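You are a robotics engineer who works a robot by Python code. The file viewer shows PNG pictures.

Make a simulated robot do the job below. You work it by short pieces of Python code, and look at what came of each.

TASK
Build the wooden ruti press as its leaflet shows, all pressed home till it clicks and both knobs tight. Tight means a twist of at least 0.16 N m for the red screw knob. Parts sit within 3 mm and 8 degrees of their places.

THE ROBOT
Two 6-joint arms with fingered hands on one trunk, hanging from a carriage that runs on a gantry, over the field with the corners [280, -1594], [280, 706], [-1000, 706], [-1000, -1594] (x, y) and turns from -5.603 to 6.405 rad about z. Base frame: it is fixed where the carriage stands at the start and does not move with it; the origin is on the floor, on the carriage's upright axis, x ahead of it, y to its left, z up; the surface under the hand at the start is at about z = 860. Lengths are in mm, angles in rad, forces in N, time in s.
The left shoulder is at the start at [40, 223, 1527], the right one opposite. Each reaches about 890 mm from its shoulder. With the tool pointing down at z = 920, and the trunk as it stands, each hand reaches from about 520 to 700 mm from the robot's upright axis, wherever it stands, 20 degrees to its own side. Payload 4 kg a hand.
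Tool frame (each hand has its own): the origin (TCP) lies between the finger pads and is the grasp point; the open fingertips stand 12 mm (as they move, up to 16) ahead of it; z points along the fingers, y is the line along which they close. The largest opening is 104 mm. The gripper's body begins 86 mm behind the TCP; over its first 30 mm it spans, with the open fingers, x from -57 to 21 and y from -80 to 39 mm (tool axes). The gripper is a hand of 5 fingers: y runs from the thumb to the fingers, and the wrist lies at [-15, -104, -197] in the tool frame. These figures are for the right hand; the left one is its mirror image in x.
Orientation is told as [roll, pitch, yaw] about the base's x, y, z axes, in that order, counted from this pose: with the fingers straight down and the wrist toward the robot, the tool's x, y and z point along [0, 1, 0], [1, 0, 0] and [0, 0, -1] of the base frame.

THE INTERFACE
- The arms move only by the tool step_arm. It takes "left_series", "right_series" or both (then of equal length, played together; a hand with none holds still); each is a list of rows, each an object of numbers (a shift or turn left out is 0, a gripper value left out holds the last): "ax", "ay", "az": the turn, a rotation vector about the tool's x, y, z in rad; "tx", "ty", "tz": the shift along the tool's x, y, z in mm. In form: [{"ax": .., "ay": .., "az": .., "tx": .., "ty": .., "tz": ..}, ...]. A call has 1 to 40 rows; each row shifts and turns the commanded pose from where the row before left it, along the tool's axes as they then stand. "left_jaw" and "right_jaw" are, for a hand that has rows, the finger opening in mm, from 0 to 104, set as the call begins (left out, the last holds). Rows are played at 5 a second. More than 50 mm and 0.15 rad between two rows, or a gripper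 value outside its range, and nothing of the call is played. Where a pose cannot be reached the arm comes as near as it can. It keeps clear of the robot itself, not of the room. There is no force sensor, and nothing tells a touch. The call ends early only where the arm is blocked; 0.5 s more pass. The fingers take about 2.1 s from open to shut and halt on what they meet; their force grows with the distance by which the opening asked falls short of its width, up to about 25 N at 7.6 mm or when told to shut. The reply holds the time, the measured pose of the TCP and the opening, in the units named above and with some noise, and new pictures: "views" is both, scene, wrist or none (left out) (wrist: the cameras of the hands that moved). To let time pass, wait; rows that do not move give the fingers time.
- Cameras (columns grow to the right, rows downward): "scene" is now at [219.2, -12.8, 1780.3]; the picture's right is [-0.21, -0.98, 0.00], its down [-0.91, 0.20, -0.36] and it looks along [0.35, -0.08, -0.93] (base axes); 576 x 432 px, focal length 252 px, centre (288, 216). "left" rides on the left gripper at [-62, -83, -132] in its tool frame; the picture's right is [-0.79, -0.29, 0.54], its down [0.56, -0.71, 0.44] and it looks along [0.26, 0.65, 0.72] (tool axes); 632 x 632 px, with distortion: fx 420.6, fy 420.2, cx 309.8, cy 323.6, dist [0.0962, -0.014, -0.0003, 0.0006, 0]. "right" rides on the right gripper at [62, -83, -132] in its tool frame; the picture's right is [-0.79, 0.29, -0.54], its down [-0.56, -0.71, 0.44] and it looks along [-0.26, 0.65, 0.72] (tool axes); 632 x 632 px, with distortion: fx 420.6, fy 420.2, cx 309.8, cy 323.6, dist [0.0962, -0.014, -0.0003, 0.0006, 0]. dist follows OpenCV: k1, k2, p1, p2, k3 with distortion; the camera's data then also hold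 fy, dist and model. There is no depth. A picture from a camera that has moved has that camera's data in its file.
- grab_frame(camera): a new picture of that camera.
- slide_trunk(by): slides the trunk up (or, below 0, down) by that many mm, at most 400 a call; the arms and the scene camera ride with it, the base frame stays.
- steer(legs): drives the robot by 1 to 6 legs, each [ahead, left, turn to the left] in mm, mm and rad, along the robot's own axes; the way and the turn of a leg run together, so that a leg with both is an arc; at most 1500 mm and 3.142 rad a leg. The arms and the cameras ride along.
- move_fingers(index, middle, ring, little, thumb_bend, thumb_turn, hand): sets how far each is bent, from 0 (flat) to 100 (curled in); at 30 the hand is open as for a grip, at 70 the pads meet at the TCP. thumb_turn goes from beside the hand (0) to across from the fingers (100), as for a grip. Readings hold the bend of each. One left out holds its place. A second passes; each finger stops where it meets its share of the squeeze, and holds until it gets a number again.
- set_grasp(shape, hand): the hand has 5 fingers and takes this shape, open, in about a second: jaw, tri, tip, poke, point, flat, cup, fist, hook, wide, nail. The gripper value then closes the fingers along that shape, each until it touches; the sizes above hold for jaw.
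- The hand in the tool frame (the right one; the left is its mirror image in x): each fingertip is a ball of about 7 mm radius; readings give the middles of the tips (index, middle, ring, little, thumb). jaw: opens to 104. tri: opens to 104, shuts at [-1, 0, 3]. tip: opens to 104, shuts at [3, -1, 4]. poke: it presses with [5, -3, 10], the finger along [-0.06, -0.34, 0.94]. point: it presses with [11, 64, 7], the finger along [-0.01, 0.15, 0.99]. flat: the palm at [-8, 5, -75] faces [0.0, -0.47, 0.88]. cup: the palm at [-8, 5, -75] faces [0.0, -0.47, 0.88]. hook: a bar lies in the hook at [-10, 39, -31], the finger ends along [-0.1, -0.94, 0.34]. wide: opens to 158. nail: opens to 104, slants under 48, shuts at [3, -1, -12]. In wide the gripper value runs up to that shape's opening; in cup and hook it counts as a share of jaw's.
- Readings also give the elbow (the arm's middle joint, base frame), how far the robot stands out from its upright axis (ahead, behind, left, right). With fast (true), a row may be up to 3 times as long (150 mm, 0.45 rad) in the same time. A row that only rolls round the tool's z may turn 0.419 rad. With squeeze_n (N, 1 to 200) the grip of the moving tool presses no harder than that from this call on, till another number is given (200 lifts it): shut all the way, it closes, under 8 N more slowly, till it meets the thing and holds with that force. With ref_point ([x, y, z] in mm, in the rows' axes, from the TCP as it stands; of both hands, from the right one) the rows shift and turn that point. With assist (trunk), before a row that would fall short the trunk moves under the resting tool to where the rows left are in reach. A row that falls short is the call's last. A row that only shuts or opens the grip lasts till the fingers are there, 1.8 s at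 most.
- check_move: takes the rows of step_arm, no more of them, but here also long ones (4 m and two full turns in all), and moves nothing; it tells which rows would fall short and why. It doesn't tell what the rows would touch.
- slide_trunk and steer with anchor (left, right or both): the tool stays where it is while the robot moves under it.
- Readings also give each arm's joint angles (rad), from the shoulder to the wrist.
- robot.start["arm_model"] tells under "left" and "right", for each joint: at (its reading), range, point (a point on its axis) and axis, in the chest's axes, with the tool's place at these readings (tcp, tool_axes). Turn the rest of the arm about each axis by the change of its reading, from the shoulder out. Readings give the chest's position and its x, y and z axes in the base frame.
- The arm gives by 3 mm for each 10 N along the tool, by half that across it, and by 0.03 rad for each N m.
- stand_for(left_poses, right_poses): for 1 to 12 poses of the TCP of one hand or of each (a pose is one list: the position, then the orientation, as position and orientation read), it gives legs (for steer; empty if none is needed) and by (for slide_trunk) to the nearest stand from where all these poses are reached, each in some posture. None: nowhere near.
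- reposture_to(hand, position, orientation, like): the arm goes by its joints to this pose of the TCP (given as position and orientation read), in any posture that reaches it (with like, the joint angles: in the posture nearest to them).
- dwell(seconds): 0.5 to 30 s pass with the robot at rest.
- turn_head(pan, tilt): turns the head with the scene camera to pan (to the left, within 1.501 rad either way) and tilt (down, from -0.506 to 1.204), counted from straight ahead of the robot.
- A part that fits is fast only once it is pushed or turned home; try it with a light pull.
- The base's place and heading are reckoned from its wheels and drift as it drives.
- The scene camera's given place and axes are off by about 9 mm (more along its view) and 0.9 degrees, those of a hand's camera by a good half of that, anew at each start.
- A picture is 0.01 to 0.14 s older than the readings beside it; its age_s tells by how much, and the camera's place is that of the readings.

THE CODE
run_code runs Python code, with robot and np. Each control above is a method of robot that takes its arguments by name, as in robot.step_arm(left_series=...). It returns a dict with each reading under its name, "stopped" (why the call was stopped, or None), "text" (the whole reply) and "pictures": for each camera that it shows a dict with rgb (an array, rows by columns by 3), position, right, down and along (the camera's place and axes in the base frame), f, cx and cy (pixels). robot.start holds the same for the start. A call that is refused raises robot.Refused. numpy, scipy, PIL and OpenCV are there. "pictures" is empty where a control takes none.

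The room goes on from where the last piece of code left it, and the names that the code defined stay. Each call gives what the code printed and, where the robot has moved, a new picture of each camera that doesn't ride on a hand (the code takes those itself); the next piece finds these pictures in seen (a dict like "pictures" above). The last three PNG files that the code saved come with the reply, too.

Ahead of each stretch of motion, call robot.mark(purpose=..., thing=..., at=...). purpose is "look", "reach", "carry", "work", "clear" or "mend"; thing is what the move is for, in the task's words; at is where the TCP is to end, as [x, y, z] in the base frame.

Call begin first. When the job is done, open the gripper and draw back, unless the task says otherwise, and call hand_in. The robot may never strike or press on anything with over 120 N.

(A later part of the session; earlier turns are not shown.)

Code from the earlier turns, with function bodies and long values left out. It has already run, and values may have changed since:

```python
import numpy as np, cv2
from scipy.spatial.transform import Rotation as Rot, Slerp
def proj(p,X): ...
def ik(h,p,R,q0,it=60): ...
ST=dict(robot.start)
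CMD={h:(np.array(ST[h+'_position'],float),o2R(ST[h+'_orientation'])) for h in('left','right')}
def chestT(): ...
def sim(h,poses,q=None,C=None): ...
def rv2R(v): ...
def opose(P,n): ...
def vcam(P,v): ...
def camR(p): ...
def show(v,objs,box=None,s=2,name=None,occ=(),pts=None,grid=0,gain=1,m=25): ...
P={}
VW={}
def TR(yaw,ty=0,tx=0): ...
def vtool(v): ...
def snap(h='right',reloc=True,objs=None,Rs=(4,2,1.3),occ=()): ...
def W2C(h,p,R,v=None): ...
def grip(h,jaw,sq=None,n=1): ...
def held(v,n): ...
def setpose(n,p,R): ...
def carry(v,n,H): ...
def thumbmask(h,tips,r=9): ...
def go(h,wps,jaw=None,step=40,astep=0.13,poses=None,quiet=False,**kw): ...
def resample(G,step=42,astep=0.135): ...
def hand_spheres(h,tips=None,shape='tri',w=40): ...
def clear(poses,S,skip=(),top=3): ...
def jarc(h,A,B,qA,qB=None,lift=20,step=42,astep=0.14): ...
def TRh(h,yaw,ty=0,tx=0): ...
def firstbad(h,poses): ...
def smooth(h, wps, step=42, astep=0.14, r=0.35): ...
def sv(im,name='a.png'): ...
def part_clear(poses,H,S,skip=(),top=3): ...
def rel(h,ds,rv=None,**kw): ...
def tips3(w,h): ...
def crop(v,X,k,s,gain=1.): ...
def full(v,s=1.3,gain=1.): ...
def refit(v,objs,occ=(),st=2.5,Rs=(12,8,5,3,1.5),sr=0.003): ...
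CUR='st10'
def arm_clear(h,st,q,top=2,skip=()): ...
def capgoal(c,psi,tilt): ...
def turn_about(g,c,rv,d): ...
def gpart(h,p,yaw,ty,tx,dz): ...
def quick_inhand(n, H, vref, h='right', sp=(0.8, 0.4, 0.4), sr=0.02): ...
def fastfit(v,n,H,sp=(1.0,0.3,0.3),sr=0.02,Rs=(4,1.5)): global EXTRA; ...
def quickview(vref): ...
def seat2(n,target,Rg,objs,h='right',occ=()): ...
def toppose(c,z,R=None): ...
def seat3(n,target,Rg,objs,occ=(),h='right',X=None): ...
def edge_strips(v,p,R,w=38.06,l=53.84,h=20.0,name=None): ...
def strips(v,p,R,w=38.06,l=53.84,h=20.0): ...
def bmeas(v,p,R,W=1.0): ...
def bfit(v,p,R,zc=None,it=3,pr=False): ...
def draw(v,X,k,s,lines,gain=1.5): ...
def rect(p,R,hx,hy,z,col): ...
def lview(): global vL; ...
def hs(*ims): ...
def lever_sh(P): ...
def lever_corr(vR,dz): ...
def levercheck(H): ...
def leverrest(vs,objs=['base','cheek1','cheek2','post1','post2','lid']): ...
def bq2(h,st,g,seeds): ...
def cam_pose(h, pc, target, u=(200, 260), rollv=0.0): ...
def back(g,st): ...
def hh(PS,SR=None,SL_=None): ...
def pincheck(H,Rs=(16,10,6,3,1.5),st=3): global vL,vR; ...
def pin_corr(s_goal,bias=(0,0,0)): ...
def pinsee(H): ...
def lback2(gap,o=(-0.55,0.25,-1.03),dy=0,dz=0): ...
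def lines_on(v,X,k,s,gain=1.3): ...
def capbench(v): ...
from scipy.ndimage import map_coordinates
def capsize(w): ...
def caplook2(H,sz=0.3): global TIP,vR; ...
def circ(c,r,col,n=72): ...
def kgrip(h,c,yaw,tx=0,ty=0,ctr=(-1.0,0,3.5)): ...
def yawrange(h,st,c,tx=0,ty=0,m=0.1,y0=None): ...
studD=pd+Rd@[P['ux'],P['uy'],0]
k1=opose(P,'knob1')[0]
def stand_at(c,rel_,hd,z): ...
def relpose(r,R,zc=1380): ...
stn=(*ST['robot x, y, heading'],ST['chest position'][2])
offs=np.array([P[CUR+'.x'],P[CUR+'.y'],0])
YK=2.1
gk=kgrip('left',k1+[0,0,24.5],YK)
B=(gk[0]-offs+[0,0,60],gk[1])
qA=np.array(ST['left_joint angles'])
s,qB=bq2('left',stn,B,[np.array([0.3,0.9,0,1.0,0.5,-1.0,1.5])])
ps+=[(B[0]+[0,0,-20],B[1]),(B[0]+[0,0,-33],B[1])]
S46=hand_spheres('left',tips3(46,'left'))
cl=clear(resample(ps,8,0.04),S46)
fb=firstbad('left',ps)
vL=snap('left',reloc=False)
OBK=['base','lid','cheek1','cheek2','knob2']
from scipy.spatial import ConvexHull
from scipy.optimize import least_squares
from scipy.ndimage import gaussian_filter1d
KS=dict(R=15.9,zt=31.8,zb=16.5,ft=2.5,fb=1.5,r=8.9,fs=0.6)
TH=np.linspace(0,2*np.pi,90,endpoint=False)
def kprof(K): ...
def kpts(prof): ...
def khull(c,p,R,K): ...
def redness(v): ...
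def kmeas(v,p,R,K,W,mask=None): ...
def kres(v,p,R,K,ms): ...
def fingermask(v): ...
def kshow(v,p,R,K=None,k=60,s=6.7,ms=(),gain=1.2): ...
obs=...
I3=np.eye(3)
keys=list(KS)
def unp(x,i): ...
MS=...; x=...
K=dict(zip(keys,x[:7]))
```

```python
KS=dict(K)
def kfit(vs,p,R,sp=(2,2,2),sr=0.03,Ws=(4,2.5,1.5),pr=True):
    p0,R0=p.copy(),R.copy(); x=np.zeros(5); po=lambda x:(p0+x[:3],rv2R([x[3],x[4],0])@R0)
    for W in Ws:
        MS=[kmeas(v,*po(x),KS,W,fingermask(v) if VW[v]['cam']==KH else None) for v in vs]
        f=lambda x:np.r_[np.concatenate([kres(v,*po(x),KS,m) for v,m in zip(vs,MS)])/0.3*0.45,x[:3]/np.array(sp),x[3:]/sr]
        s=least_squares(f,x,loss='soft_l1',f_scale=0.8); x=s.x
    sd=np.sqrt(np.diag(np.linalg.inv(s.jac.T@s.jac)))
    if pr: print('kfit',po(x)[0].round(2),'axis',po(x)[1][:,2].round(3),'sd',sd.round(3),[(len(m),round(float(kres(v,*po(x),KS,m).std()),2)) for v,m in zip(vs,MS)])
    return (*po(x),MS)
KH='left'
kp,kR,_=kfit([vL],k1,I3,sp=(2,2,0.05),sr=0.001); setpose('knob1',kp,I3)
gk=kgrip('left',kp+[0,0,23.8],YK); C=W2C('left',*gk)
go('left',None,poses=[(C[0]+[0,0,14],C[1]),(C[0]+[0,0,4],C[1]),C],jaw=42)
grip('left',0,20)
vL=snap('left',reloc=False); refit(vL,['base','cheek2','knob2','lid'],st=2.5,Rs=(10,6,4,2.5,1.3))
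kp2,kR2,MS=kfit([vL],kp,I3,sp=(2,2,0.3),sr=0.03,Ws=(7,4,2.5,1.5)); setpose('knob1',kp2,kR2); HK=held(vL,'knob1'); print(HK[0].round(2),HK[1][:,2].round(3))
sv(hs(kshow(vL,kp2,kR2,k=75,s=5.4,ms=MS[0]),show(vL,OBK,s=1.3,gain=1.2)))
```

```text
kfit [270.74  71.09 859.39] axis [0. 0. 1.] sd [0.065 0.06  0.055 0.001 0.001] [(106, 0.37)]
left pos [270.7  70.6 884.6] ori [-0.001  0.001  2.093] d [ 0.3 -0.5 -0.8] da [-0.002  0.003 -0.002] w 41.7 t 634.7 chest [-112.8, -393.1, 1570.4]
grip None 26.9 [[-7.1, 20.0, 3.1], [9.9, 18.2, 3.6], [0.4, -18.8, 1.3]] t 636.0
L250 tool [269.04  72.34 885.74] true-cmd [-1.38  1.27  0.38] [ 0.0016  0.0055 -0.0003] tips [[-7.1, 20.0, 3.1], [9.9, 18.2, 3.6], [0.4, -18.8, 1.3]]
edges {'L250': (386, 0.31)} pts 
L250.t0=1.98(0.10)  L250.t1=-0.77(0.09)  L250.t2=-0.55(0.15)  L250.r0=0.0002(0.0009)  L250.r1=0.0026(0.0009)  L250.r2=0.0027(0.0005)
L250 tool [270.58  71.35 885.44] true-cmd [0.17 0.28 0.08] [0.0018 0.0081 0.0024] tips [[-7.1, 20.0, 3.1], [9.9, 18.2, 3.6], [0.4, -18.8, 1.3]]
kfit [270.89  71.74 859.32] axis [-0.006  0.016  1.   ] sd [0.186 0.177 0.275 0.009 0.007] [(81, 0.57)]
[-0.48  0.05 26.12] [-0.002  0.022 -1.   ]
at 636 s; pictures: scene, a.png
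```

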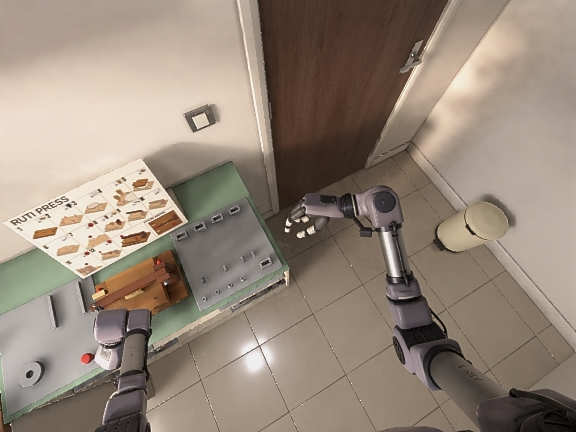

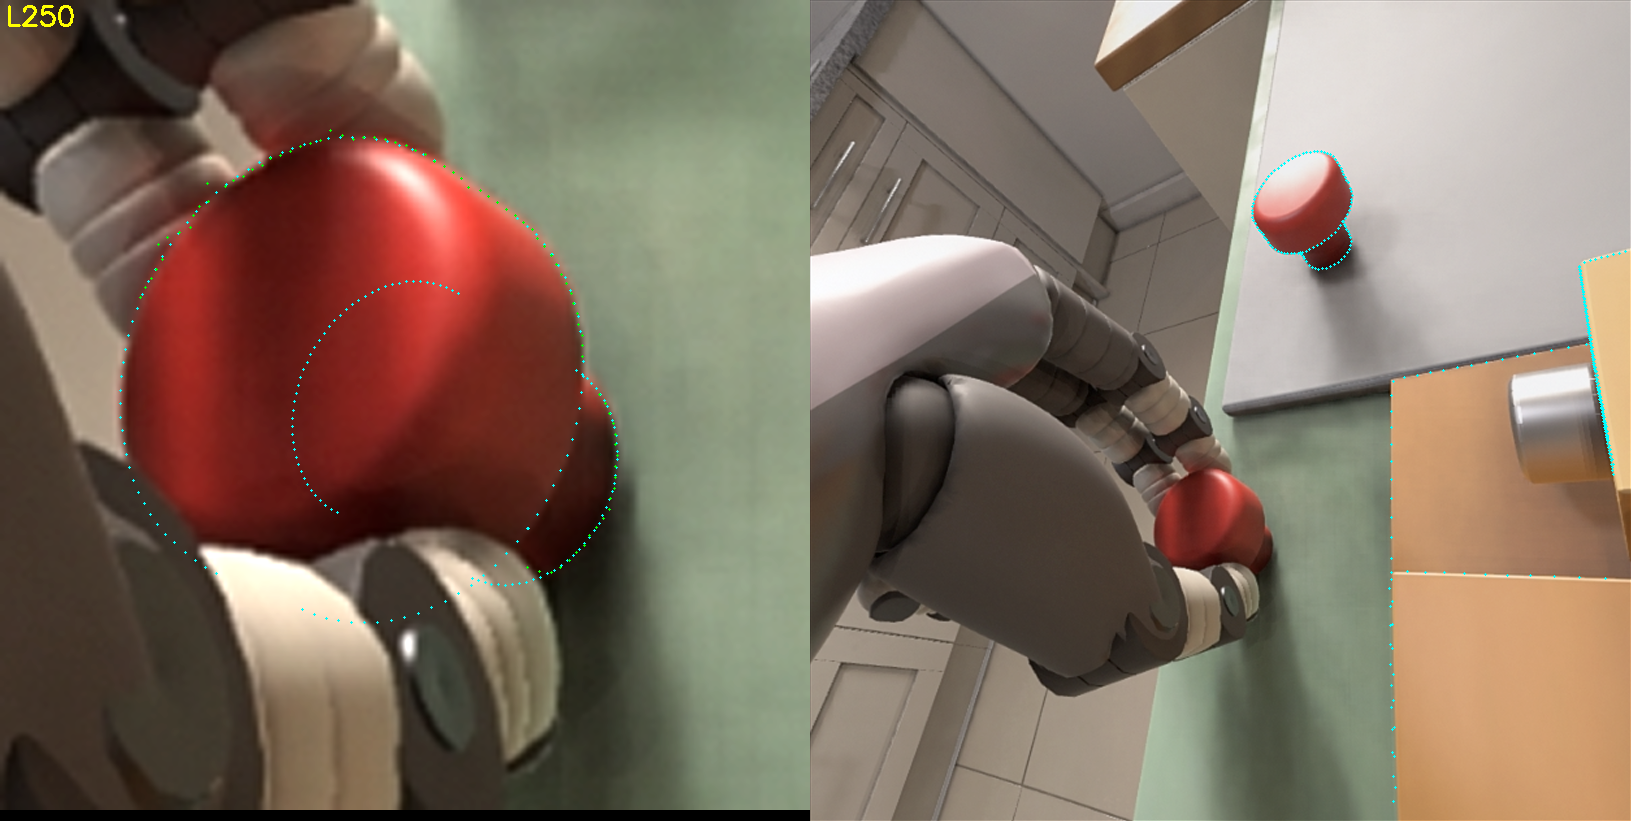

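```python
robot.mark(purpose='carry',thing='red knob for the lid',at=(studD+[0,0,38]).round().tolist())
def kgoal(H,c,yaw):
    R=TRh(KH,yaw); a=R@H[1][:,2]; R=rv2R(np.cross(a,[0,0,1.]))@R; return np.array(c,float)-R@H[0],R
Y0=2.4; g=kgoal(HK,studD+[0,0,16],Y0); p,R=CMD['left']; Cg=W2C('left',*g)
ps=smooth('left',[(p+[0,0,55],R),(p+[25,-40,92],rv2R([0,0,0.1])@R),(Cg[0]+[-8,12,22],Cg[1]),(Cg[0]+[0,0,8],Cg[1])],step=40)+[Cg]
KP=np.array([(0,0,4,10,23),(0,0,14,10,23),(0,0,25,17,23)],float); SLk=hand_spheres('left',ST['left_fingertips']); rs=resample(ps,6,0.04)
c1,c2,fb=clear(rs,SLk,skip=['knob1']),part_clear(rs[3:-2],HK,KP,skip=['knob1']),firstbad('left',ps); print(len(ps),sim('left',ps),fb,c1,c2)
assert fb[0] is None and c1[0][0]>8 and c2[0][0]>3
go('left',None,poses=ps); print(ST['left_fingertips'])
vL=snap('left',reloc=False); vR=snap('right',reloc=False); carry(vL,'knob1',HK)
OBD=['base','lid','lever','block','cheek1','cheek2','post2','knob2']
sv(hs(show(vL,OBD+['knob1'],s=1.3,gain=1.2),show(vR,OBD+['knob1','post1'],s=1.3,gain=1.2)))
```

```text
8 {'margin': np.float64(0.09), 'err': np.float64(0.0), 'jump': np.float64(0.21), 'q': array([ 0.32,  0.14,  0.  ,  0.95, -0.21, -1.84,  2.6 ])} (None, '') [(12.6, 'post2', 14, 36), (20.1, 'lever', 14, 36), (24.2, 'lid', 11, 36)] [(7.4, 'lid', 23, 31), (34.0, 'lever', 23, 31), (36.3, 'post2', 23, 31)]
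left pos [358.9 -89.  962.7] ori [-0.004 -0.014  2.393] d [-1.1  0.5  1.4] da [-0.002  0.001 -0.005] w 23.2 t 638.1 chest [-112.7, -393.1, 1570.4]
[[-6.8, 19.1, 3.8], [9.6, 17.4, 2.5], [27.0, -4.8, -65.0], [43.2, -8.5, -70.3], [-0.2, -21.1, 3.0]]
L251 tool [358.49 -87.54 962.92] true-cmd [-1.55  1.99  1.59] [-0.0008 -0.0006 -0.0026] tips [[-6.8, 19.1, 3.8], [9.6, 17.4, 2.5], [-0.2, -21.1, 3.0]]
R252 tool [ 275.76 -576.66 1184.58] true-cmd [ 0.26 -0.36  0.18] [ 0.0008  0.0007 -0.0033] tips [[7.4, 19.1, 4.0], [-10.3, -3.4, -46.7], [0.2, -21.0, 3.1]]
at 638 s; pictures: scene, a.png
```

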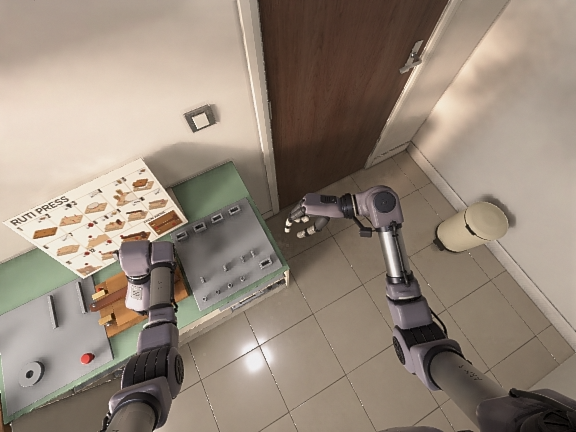

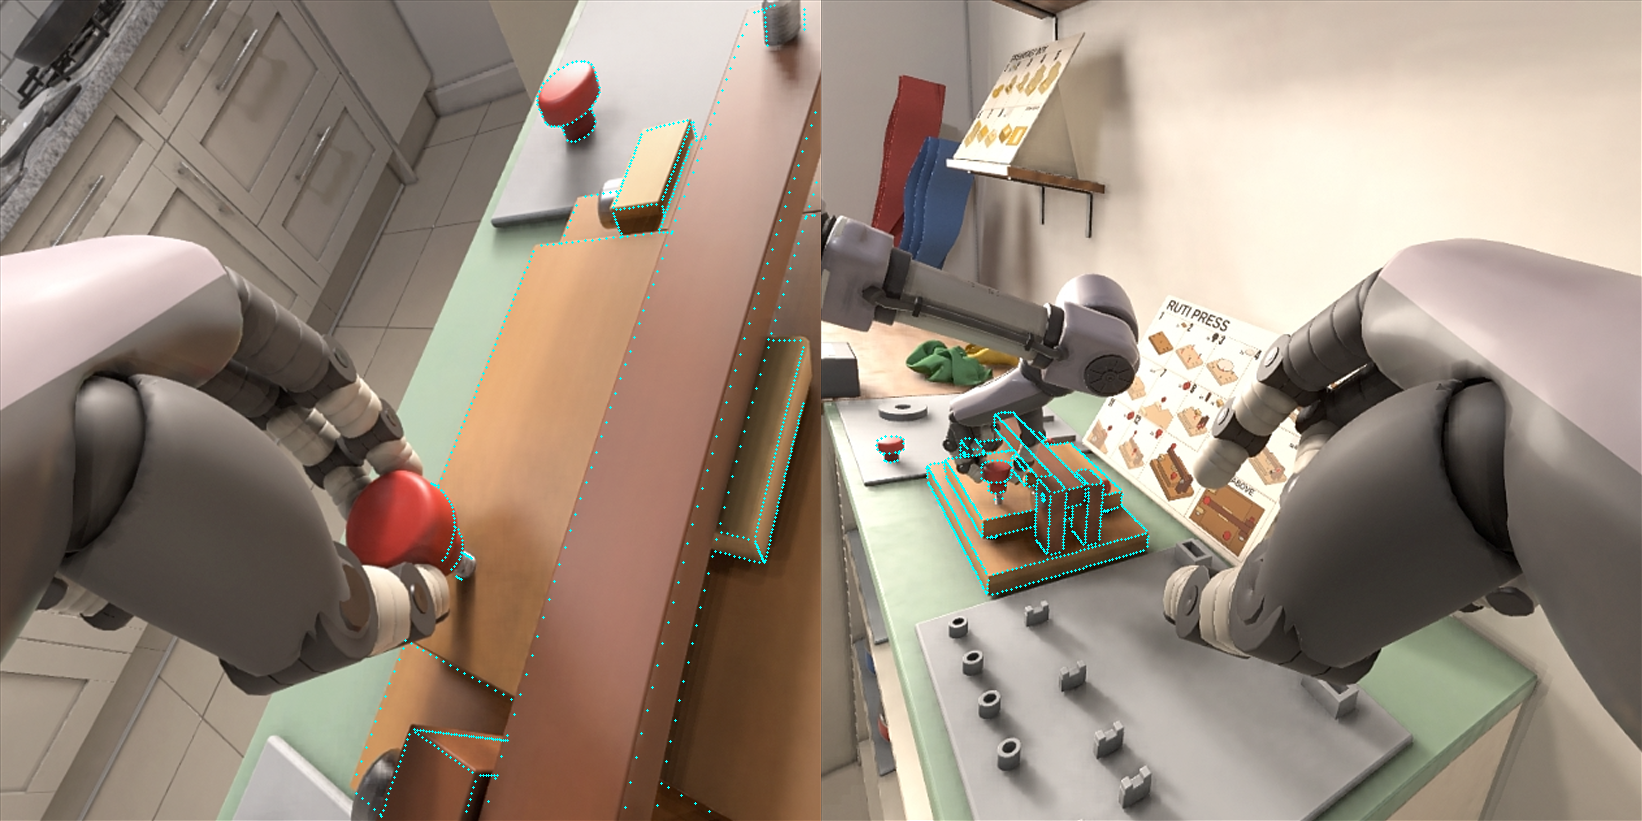

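```python
OBD=['base','lid','cheek2','post2','knob2','block']; OBR2=['base','lid','post1','post2','sock1','sock2','knob2']
def kcheck(H,n,stud,OL=None,OR=None,occ=('lever',),sp=(1,1,0.7)):
    carry(vL,n,H); refit(vL,OL or OBD,occ=[n,*occ],st=2.5,Rs=(10,6,4,2.5,1.3)); refit(vR,OR or OBR2,occ=[n,*occ],st=1.5,Rs=(5,2.5,1.3)); carry(vL,n,H)
    p,R,MS=kfit([vL,vR],*opose(P,n),sp=sp,sr=0.03,Ws=(5,2.5,1.5)); setpose(n,p,R); H2=held(vL,n)
    print('knob - stud',(p-stud).round(2),'in hand',H2[0].round(2),H2[1][:,2].round(3))
    a=kshow(vL,p,R,k=75,s=5.4,ms=MS[0]); b=kshow(vR,p,R,k=27,s=15,ms=MS[1],gain=1.5)
    sv(hs(a,b),'a.png')
    L_=[(stud+[4*np.cos(t),4*np.sin(t),z],stud+[4*np.cos(t),4*np.sin(t),z+1e-3],(255,255,0)) for t in np.linspace(0,6.28,24) for z in(0,12)]
    sv(hs(draw(vL,stud+[0,0,8],30,13.5,L_,1.3),draw(vR,stud+[0,0,8],20,20,L_,1.5)),'b.png'); return H2
HK2=kcheck(HK,'knob1',studD)
```

```text
edges {'L251': (573, 0.35)} pts 
L251.t0=0.95(0.13)  L251.t1=-0.70(0.12)  L251.t2=-0.10(0.12)  L251.r0=-0.0004(0.0006)  L251.r1=0.0012(0.0009)  L251.r2=0.0002(0.0003)
L251 tool [359.28 -88.31 962.94] true-cmd [-0.76  1.23  1.62] [-0.0012  0.0007 -0.0024] tips [[-6.8, 19.1, 3.8], [9.6, 17.4, 2.5], [-0.2, -21.1, 3.0]]
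edges {'R252': (814, 0.19)} pts 
R252.t0=-0.14(0.69)  R252.t1=0.35(0.53)  R252.t2=-0.27(0.82)  R252.r0=0.0008(0.0010)  R252.r1=0.0004(0.0012)  R252.r2=-0.0003(0.0008)
R252 tool [ 275.62 -576.27 1184.35] true-cmd [ 0.12  0.03 -0.05] [ 0.0016  0.0011 -0.0036] tips [[7.4, 19.1, 4.0], [-10.3, -3.4, -46.7], [0.2, -21.0, 3.1]]
kfit [359.33 -88.1  935.9 ] axis [0.008 0.015 1.   ] sd [0.17  0.173 0.22  0.008 0.007] [(80, 0.39), (35, 0.8)]
knob - stud [-0.78  0.34 16.6 ] in hand [-0.06 -0.29 27.04] [-0.021  0.019 -1.   ]
at 638 s; pictures: a.png, b.png
```

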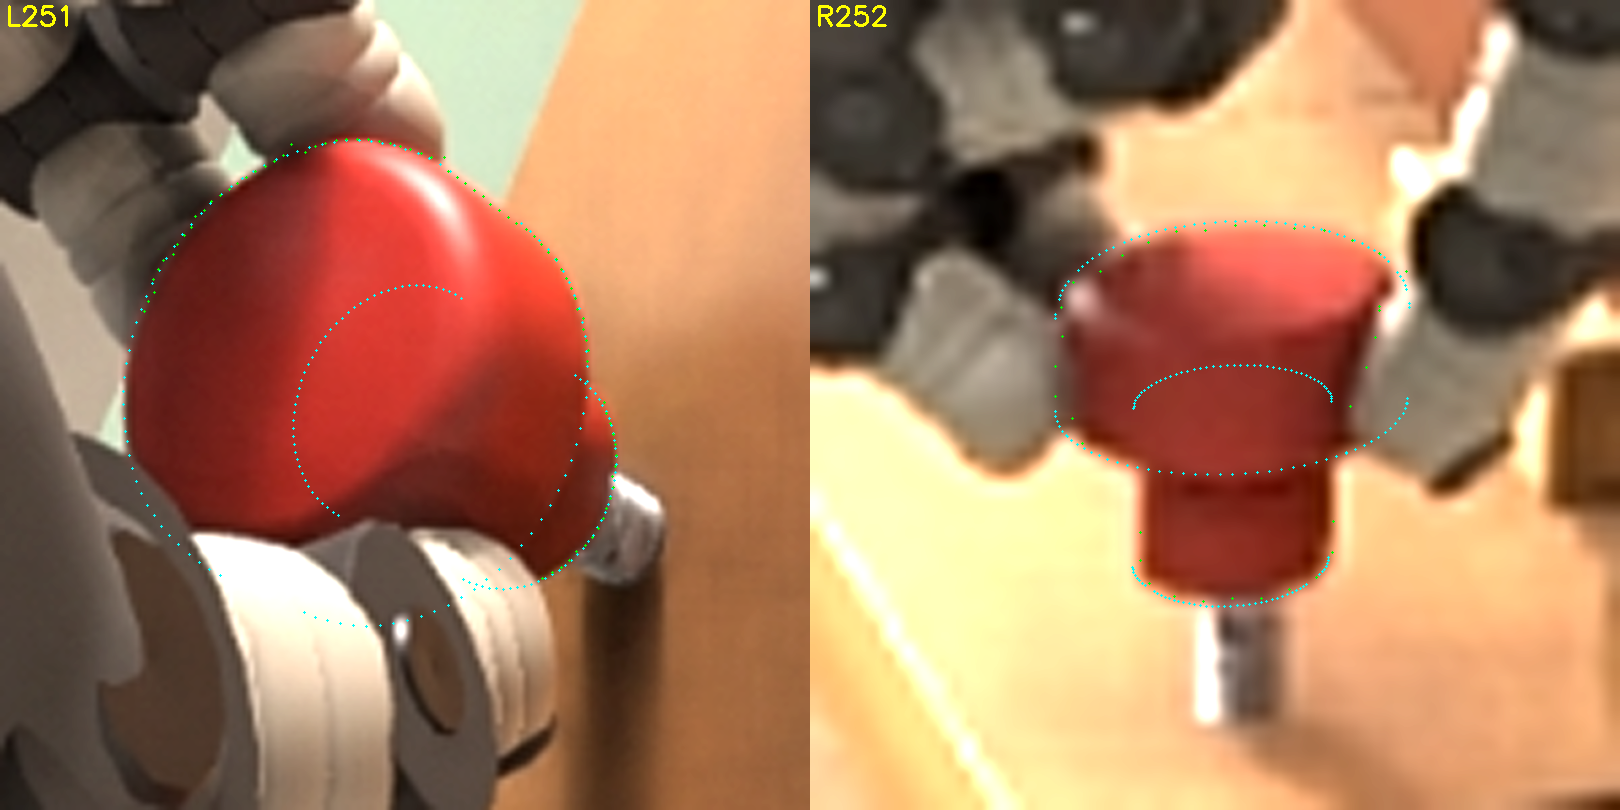

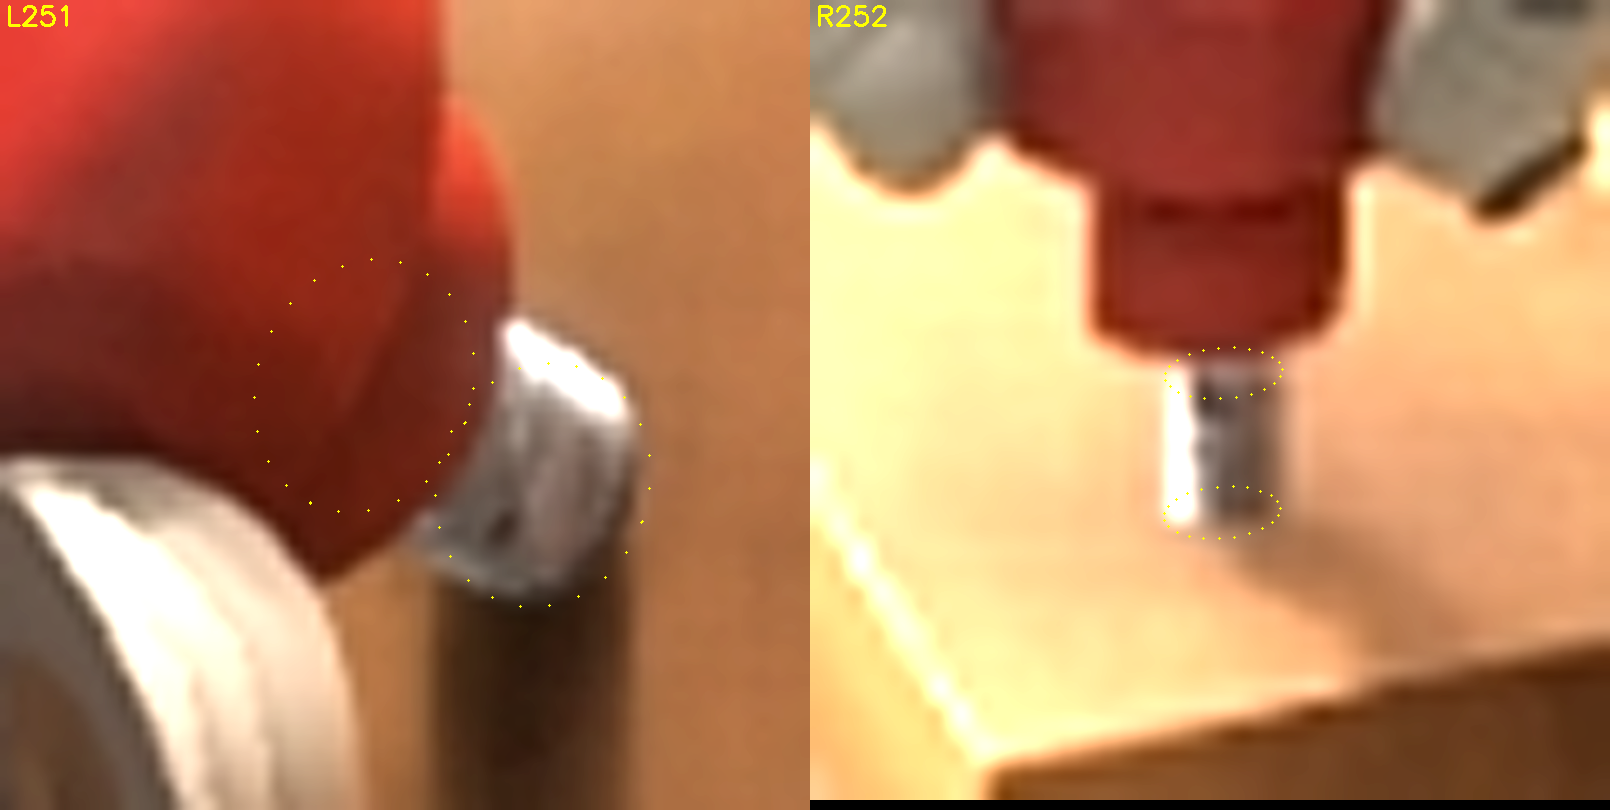

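```python
p,R=opose(P,'knob1'); pt,Rt=vtool(vL); c=CMD['left'][0]+CMD['left'][1]@(Rt.T@(p-pt))
g=turn_about(CMD['left'],c,0.7*np.cross(R[:,2],[0,0,1.]),np.array([0.55,-0.1,0]))
go('left',None,poses=[(g[0]+[0,0,-z],g[1]) for z in(2.5,4.5,6.5,8.5)]); print(ST['left_fingertips'])
vL=snap('left',reloc=False); vR=snap('right',reloc=False); HK3=kcheck(HK2,'knob1',studD,sp=(1,1,1.5))
```

```text
left pos [360.  -90.1 953.2] ori [-0.014 -0.016  2.396] d [-0.4 -0.2  0.4] da [-0.004  0.001 -0.002] w 23.2 t 639.4 chest [-112.8, -393.1, 1570.4]
[[-6.8, 19.1, 3.8], [9.6, 17.4, 2.5], [27.0, -4.8, -65.0], [43.2, -8.5, -70.3], [-0.2, -21.1, 3.0]]
L253 tool [358.69 -89.11 952.86] true-cmd [-1.76  0.8   0.04] [-0.0042 -0.0004 -0.003 ] tips [[-6.8, 19.1, 3.8], [9.6, 17.4, 2.5], [-0.2, -21.1, 3.0]]
R254 tool [ 275.75 -576.65 1184.58] true-cmd [ 0.25 -0.35  0.18] [ 0.0009  0.0008 -0.0032] tips [[7.4, 19.1, 4.0], [-10.3, -3.4, -46.7], [0.2, -21.0, 3.1]]
edges {'L253': (556, 0.33)} pts 
L253.t0=1.60(0.13)  L253.t1=0.64(0.10)  L253.t2=0.16(0.10)  L253.r0=0.0010(0.0006)  L253.r1=0.0026(0.0009)  L253.r2=0.0000(0.0003)
L253 tool [359.97 -88.36 953.3 ] true-cmd [-0.48  1.56  0.47] [-0.0033  0.0022 -0.003 ] tips [[-6.8, 19.1, 3.8], [9.6, 17.4, 2.5], [-0.2, -21.1, 3.0]]
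edges {'R254': (810, 0.17)} pts 
R254.t0=-0.26(0.68)  R254.t1=0.38(0.52)  R254.t2=-0.13(0.81)  R254.r0=0.0006(0.0010)  R254.r1=0.0005(0.0011)  R254.r2=-0.0004(0.0008)
R254 tool [ 275.5  -576.27 1184.47] true-cmd [-0.    0.03  0.07] [ 0.0015  0.0012 -0.0037] tips [[7.4, 19.1, 4.0], [-10.3, -3.4, -46.7], [0.2, -21.0, 3.1]]
kfit [360.18 -87.94 926.26] axis [0.001 0.008 1.   ] sd [0.174 0.184 0.22  0.009 0.007] [(80, 0.42), (36, 0.86)]
knob - stud [0.06 0.5  6.96] in hand [-0.08 -0.34 27.04] [-0.02   0.022 -1.   ]
at 639 s; pictures: scene, a.png, b.png
```

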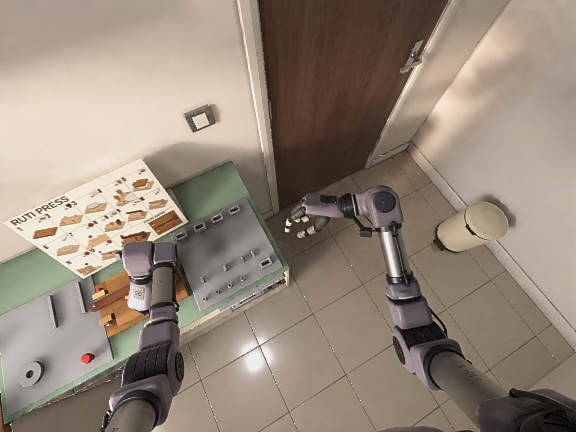

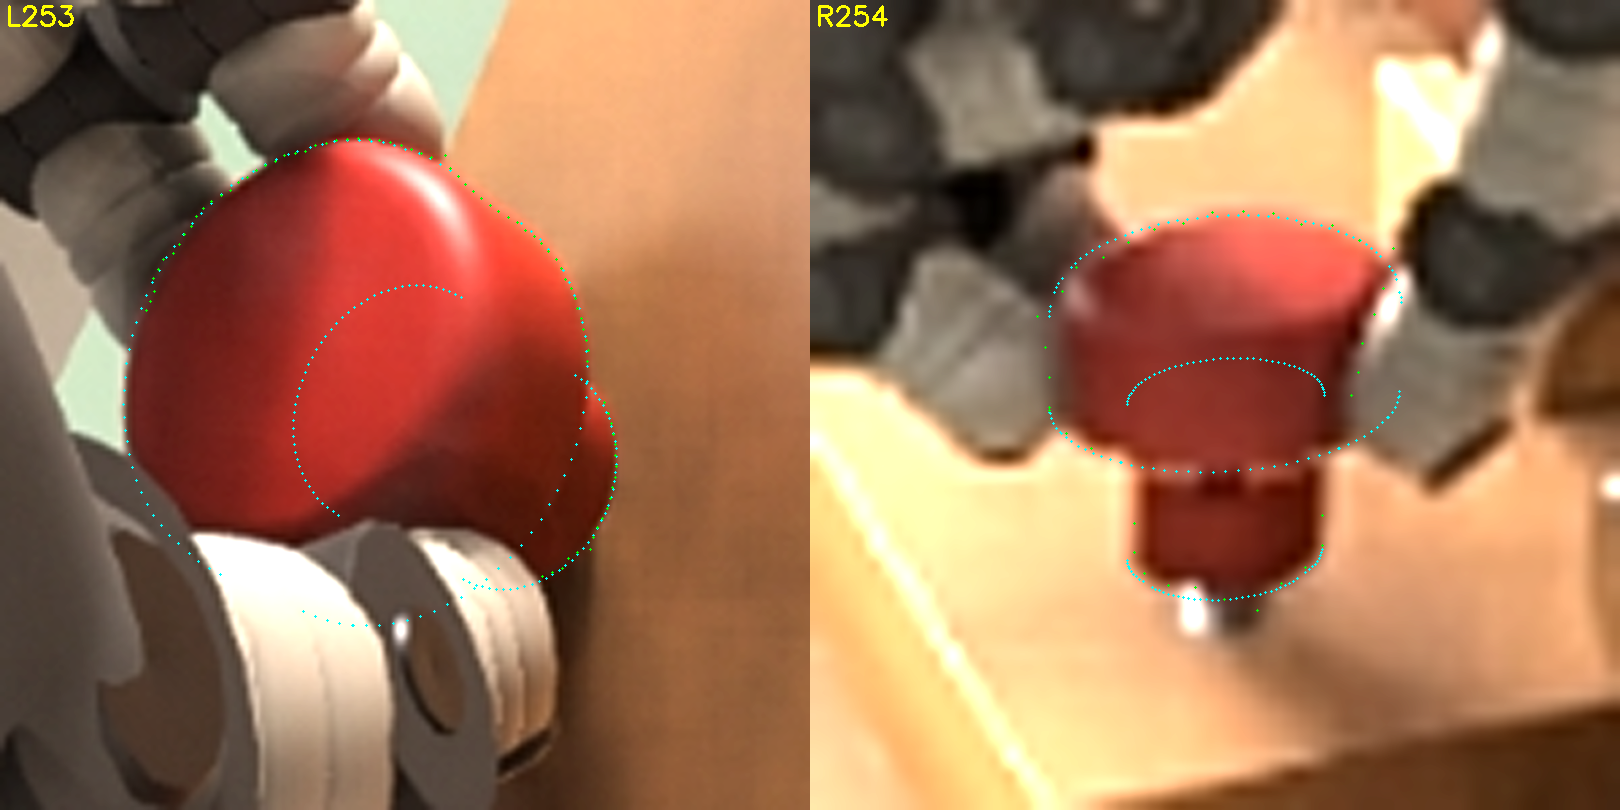

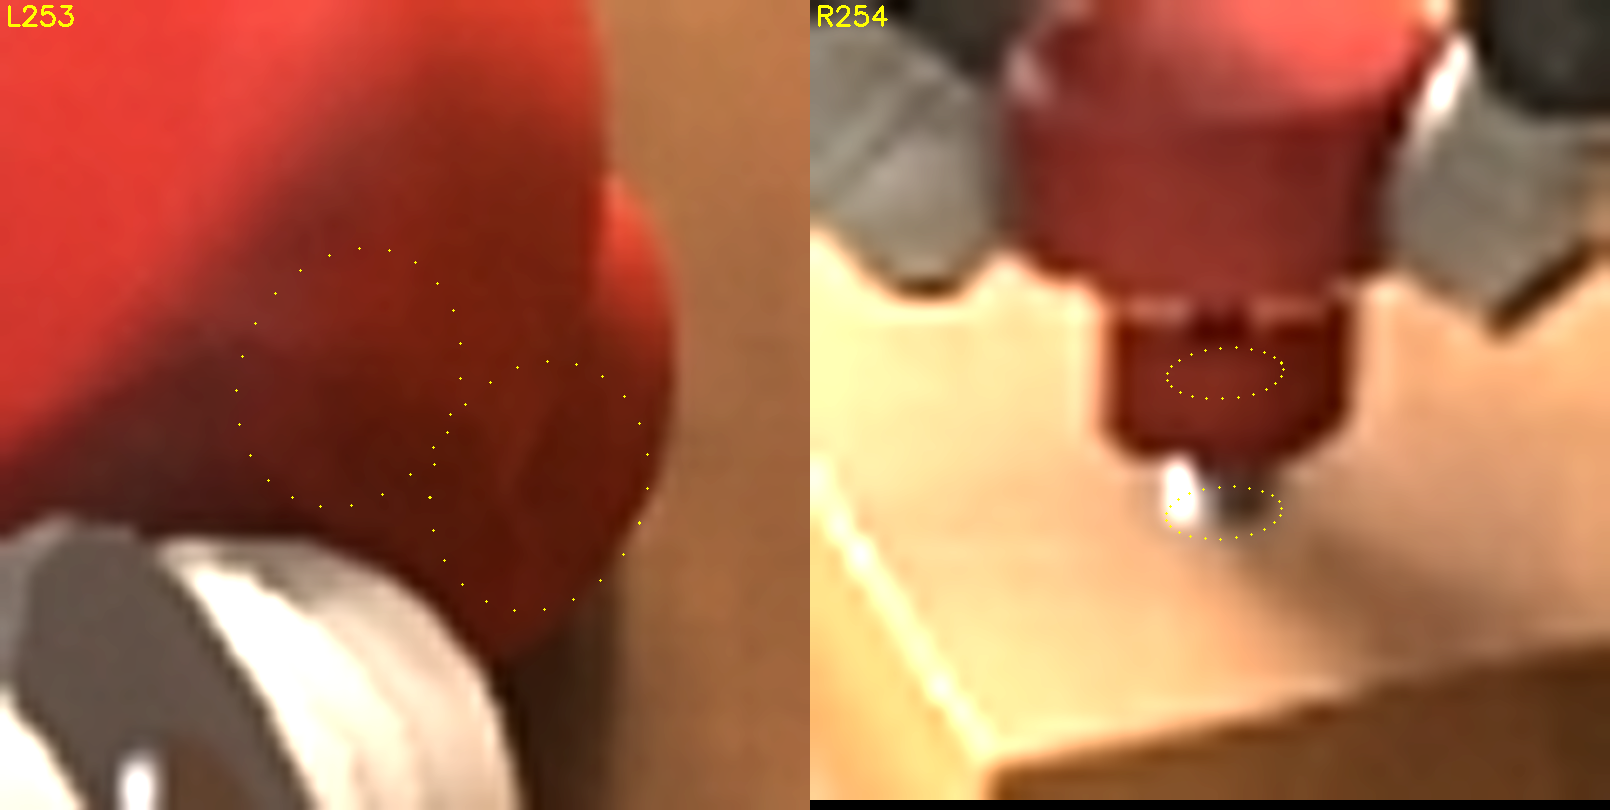

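```python
rel('left',[(0,0,-2),(0,0,-4.5)]); print(ST['left_fingertips'])
vL=snap('left',reloc=False); vR=snap('right',reloc=False); HK4=kcheck(HK3,'knob1',studD,sp=(1,1,1.5))
```

```text
left pos [359.5 -88.9 949.6] ori [-0.014 -0.015  2.396] d [-0.9  1.   1.3] da [-0.004  0.    -0.002] w 23.3 t 640.0 chest [-112.8, -393.1, 1570.5]
[[-6.8, 19.1, 3.8], [9.6, 17.4, 2.5], [27.0, -4.8, -65.0], [43.2, -8.5, -70.3], [-0.2, -21.1, 3.0]]
L255 tool [359.36 -88.48 951.18] true-cmd [-1.09  1.43  2.86] [-0.0026 -0.0004 -0.0003] tips [[-6.8, 19.1, 3.8], [9.6, 17.4, 2.5], [-0.2, -21.1, 3.0]]
R256 tool [ 275.87 -576.65 1184.6 ] true-cmd [ 0.37 -0.35  0.2 ] [ 0.0009  0.0006 -0.0032] tips [[7.4, 19.1, 4.0], [-10.3, -3.4, -46.7], [0.2, -21.0, 3.1]]
edges {'L255': (539, 0.34)} pts 
L255.t0=0.92(0.14)  L255.t1=-0.68(0.10)  L255.t2=-1.09(0.11)  L255.r0=0.0008(0.0006)  L255.r1=0.0036(0.0010)  L255.r2=-0.0029(0.0003)
L255 tool [359.87 -88.77 950.47] true-cmd [-0.58  1.15  2.15] [-0.0018  0.0032 -0.0031] tips [[-6.8, 19.1, 3.8], [9.6, 17.4, 2.5], [-0.2, -21.1, 3.0]]
edges {'R256': (819, 0.19)} pts 
R256.t0=-0.05(0.69)  R256.t1=0.24(0.54)  R256.t2=0.06(0.83)  R256.r0=0.0006(0.0010)  R256.r1=0.0007(0.0012)  R256.r2=-0.0001(0.0008)
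R256 tool [ 275.77 -576.38 1184.65] true-cmd [ 0.27 -0.08  0.25] [ 0.0015  0.0012 -0.0033] tips [[7.4, 19.1, 4.0], [-10.3, -3.4, -46.7], [0.2, -21.0, 3.1]]
kfit [359.95 -88.63 923.7 ] axis [-0.005  0.02   1.   ] sd [0.174 0.171 0.227 0.008 0.007] [(79, 0.33), (37, 0.89)]
knob - stud [-0.16 -0.19  4.4 ] in hand [ 0.21 -0.48 26.77] [-0.024  0.036 -0.999]
at 640 s; pictures: scene, a.png, b.png
```

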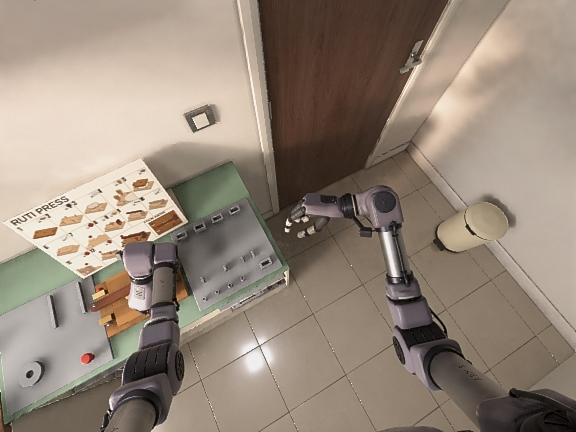

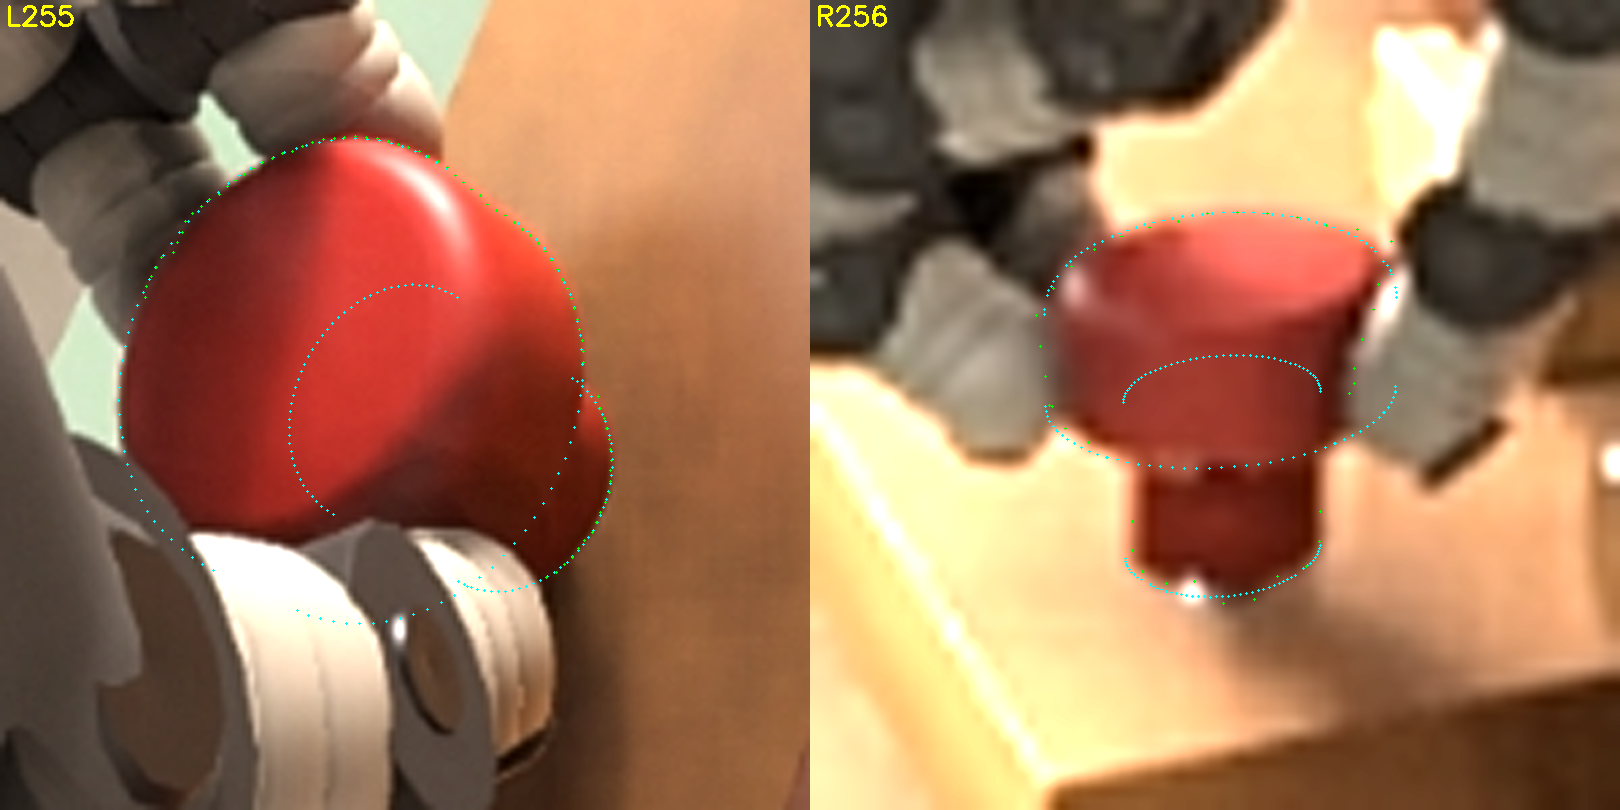

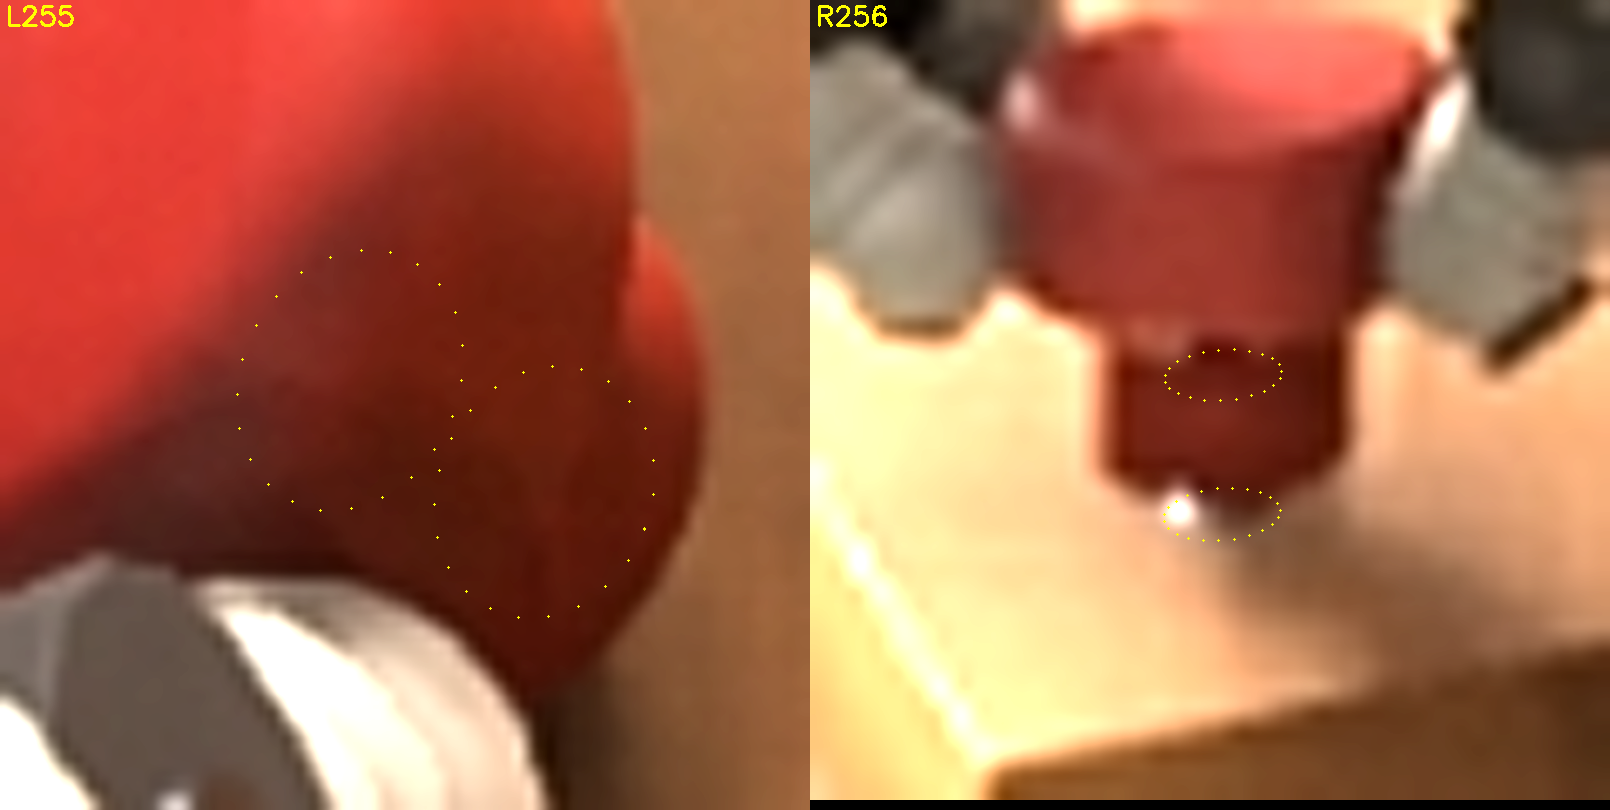

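```python
robot.mark(purpose='work',thing='red knob for the lid',at=(studD+[0,0,27]).round().tolist())
def ycmd(): return Rot.from_matrix(CMD[KH][1]@TR(0).T).as_euler('xyz')[2]
def stroke_poses(p0,p1,ya,yb,da=0.147):
    n=int(np.ceil(abs(yb-ya)/da)); return [(p0+(p1-p0)*s,TR(ya+(yb-ya)*s)) for s in np.arange(1,n+1)/n]
pc0=CMD['left'][0].copy(); print(pc0,ycmd()); Y1=-2.55
pA=np.array([360.6,-89.6,pc0[2]]); pB=np.array([361.0,-88.8,pc0[2]-1.2])
ps=[(pA,TR(2.3))]+stroke_poses(pA,pB,2.3,Y1); fb=firstbad('left',ps); print(len(ps),sim('left',ps),fb,clear(ps,SLk,skip=['knob1']))
qs=[];q=np.array(ST['left_joint angles']);c_,Rc_=chestT()
for p_,R_ in ps: q=ik('left',Rc_.T@(p_-c_),Rc_.T@R_,q)[0]; qs.append(q)
print([arm_clear('left',stn,q,top=1)[0][0] for q in qs[::4]])
assert fb[0] is None
```

```text
[360.44817239 -89.91210646 948.32346564] 2.3978837761653757
34 {'margin': np.float64(0.23), 'err': np.float64(0.1), 'jump': np.float64(0.23), 'q': array([ 0.46,  0.37,  0.  ,  0.71,  0.69, -1.77, -2.59])} (None, '') [(4.2, 'post2', 0, 20), (4.7, 'lever', 0, 14), (12.4, 'lid', 14, 22)]
[(138.7, 'post2', 31, 0), (142.7, 'post2', 31, 0), (159.3, 'post2', 31, 0), (170.4, 'knob1', 31, 0), (170.3, 'knob1', 31, 0), (170.0, 'knob1', 31, 0), (155.1, 'lever', 31, 0), (141.2, 'lever', 31, 0), (141.9, 'lever', 31, 0)]
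at 640 s; pictures: scene
```

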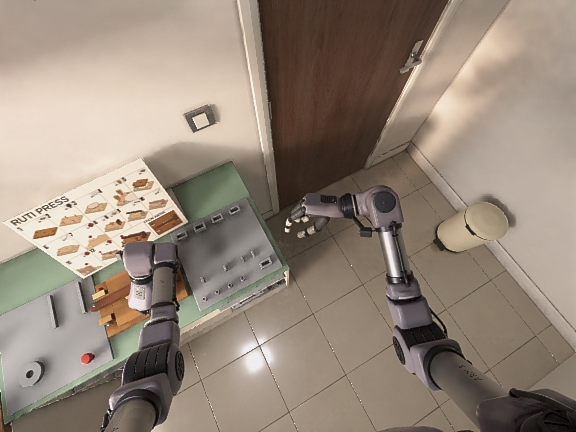

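```python
go('left',None,poses=ps[:17]); print(ST['left_fingertips'],ST['left_joint angles'])
vL=snap('left',reloc=False); vR=snap('right',reloc=False); HK5=kcheck(HK4,'knob1',studD,OL=['base','lid','post2','post1','block','sock1'],sp=(1,1,1.5))
sv(hs(show(vL,OBD+['knob1','post1'],s=1.3,gain=1.2),crop(vR,studD+[0,0,30],60,6.8,1.4)),'c.png')
```

```text
left pos [359.8 -90.4 950.3] ori [ 0.006 -0.005 -0.054] d [-1.  -1.2  2.6] da [ 0.006 -0.005 -0.002] w 22.8 t 643.9 chest [-112.5, -392.9, 1570.4]
[[-6.8, 19.1, 3.8], [9.6, 17.4, 2.5], [26.8, -3.4, -65.8], [42.7, -7.3, -69.3], [0.8, -19.6, 2.5]] [-0.293, 0.344, 0.0, 1.564, 0.119, -0.646, 0.354]
L257 tool [361.15 -87.79 950.17] true-cmd [0.35 1.42 2.42] [ 0.0037 -0.0053 -0.0033] tips [[-6.8, 19.1, 3.8], [9.6, 17.4, 2.5], [0.8, -19.6, 2.5]]
R258 tool [ 276.18 -576.42 1184.65] true-cmd [ 0.68 -0.12  0.25] [ 0.0013  0.0005 -0.0033] tips [[7.4, 19.1, 4.0], [-10.3, -3.4, -46.7], [0.2, -21.0, 3.1]]
edges {'L257': (994, 0.38)} pts 
L257.t0=0.20(0.08)  L257.t1=-1.80(0.09)  L257.t2=0.17(0.08)  L257.r0=0.0023(0.0003)  L257.r1=0.0019(0.0004)  L257.r2=-0.0014(0.0003)
L257 tool [361.19 -89.42 950.31] true-cmd [ 0.39 -0.21  2.56] [ 0.006  -0.0033 -0.0047] tips [[-6.8, 19.1, 3.8], [9.6, 17.4, 2.5], [0.8, -19.6, 2.5]]
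edges {'R258': (813, 0.21)} pts 
R258.t0=-0.05(0.70)  R258.t1=0.64(0.53)  R258.t2=0.24(0.82)  R258.r0=0.0003(0.0010)  R258.r1=0.0014(0.0012)  R258.r2=-0.0007(0.0008)
R258 tool [ 276.09 -575.82 1184.8 ] true-cmd [0.59 0.48 0.4 ] [ 0.0016  0.0018 -0.0039] tips [[7.4, 19.1, 4.0], [-10.3, -3.4, -46.7], [0.2, -21.0, 3.1]]
kfit [361.45 -89.33 923.1 ] axis [-0.003 -0.     1.   ] sd [0.192 0.159 0.28  0.006 0.009] [(79, 0.46), (36, 0.38)]
knob - stud [ 1.34 -0.89  3.8 ] in hand [-0.06  0.18 27.21] [ 0.006  0.    -1.   ]
at 644 s; pictures: scene, a.png, b.png, c.png
```

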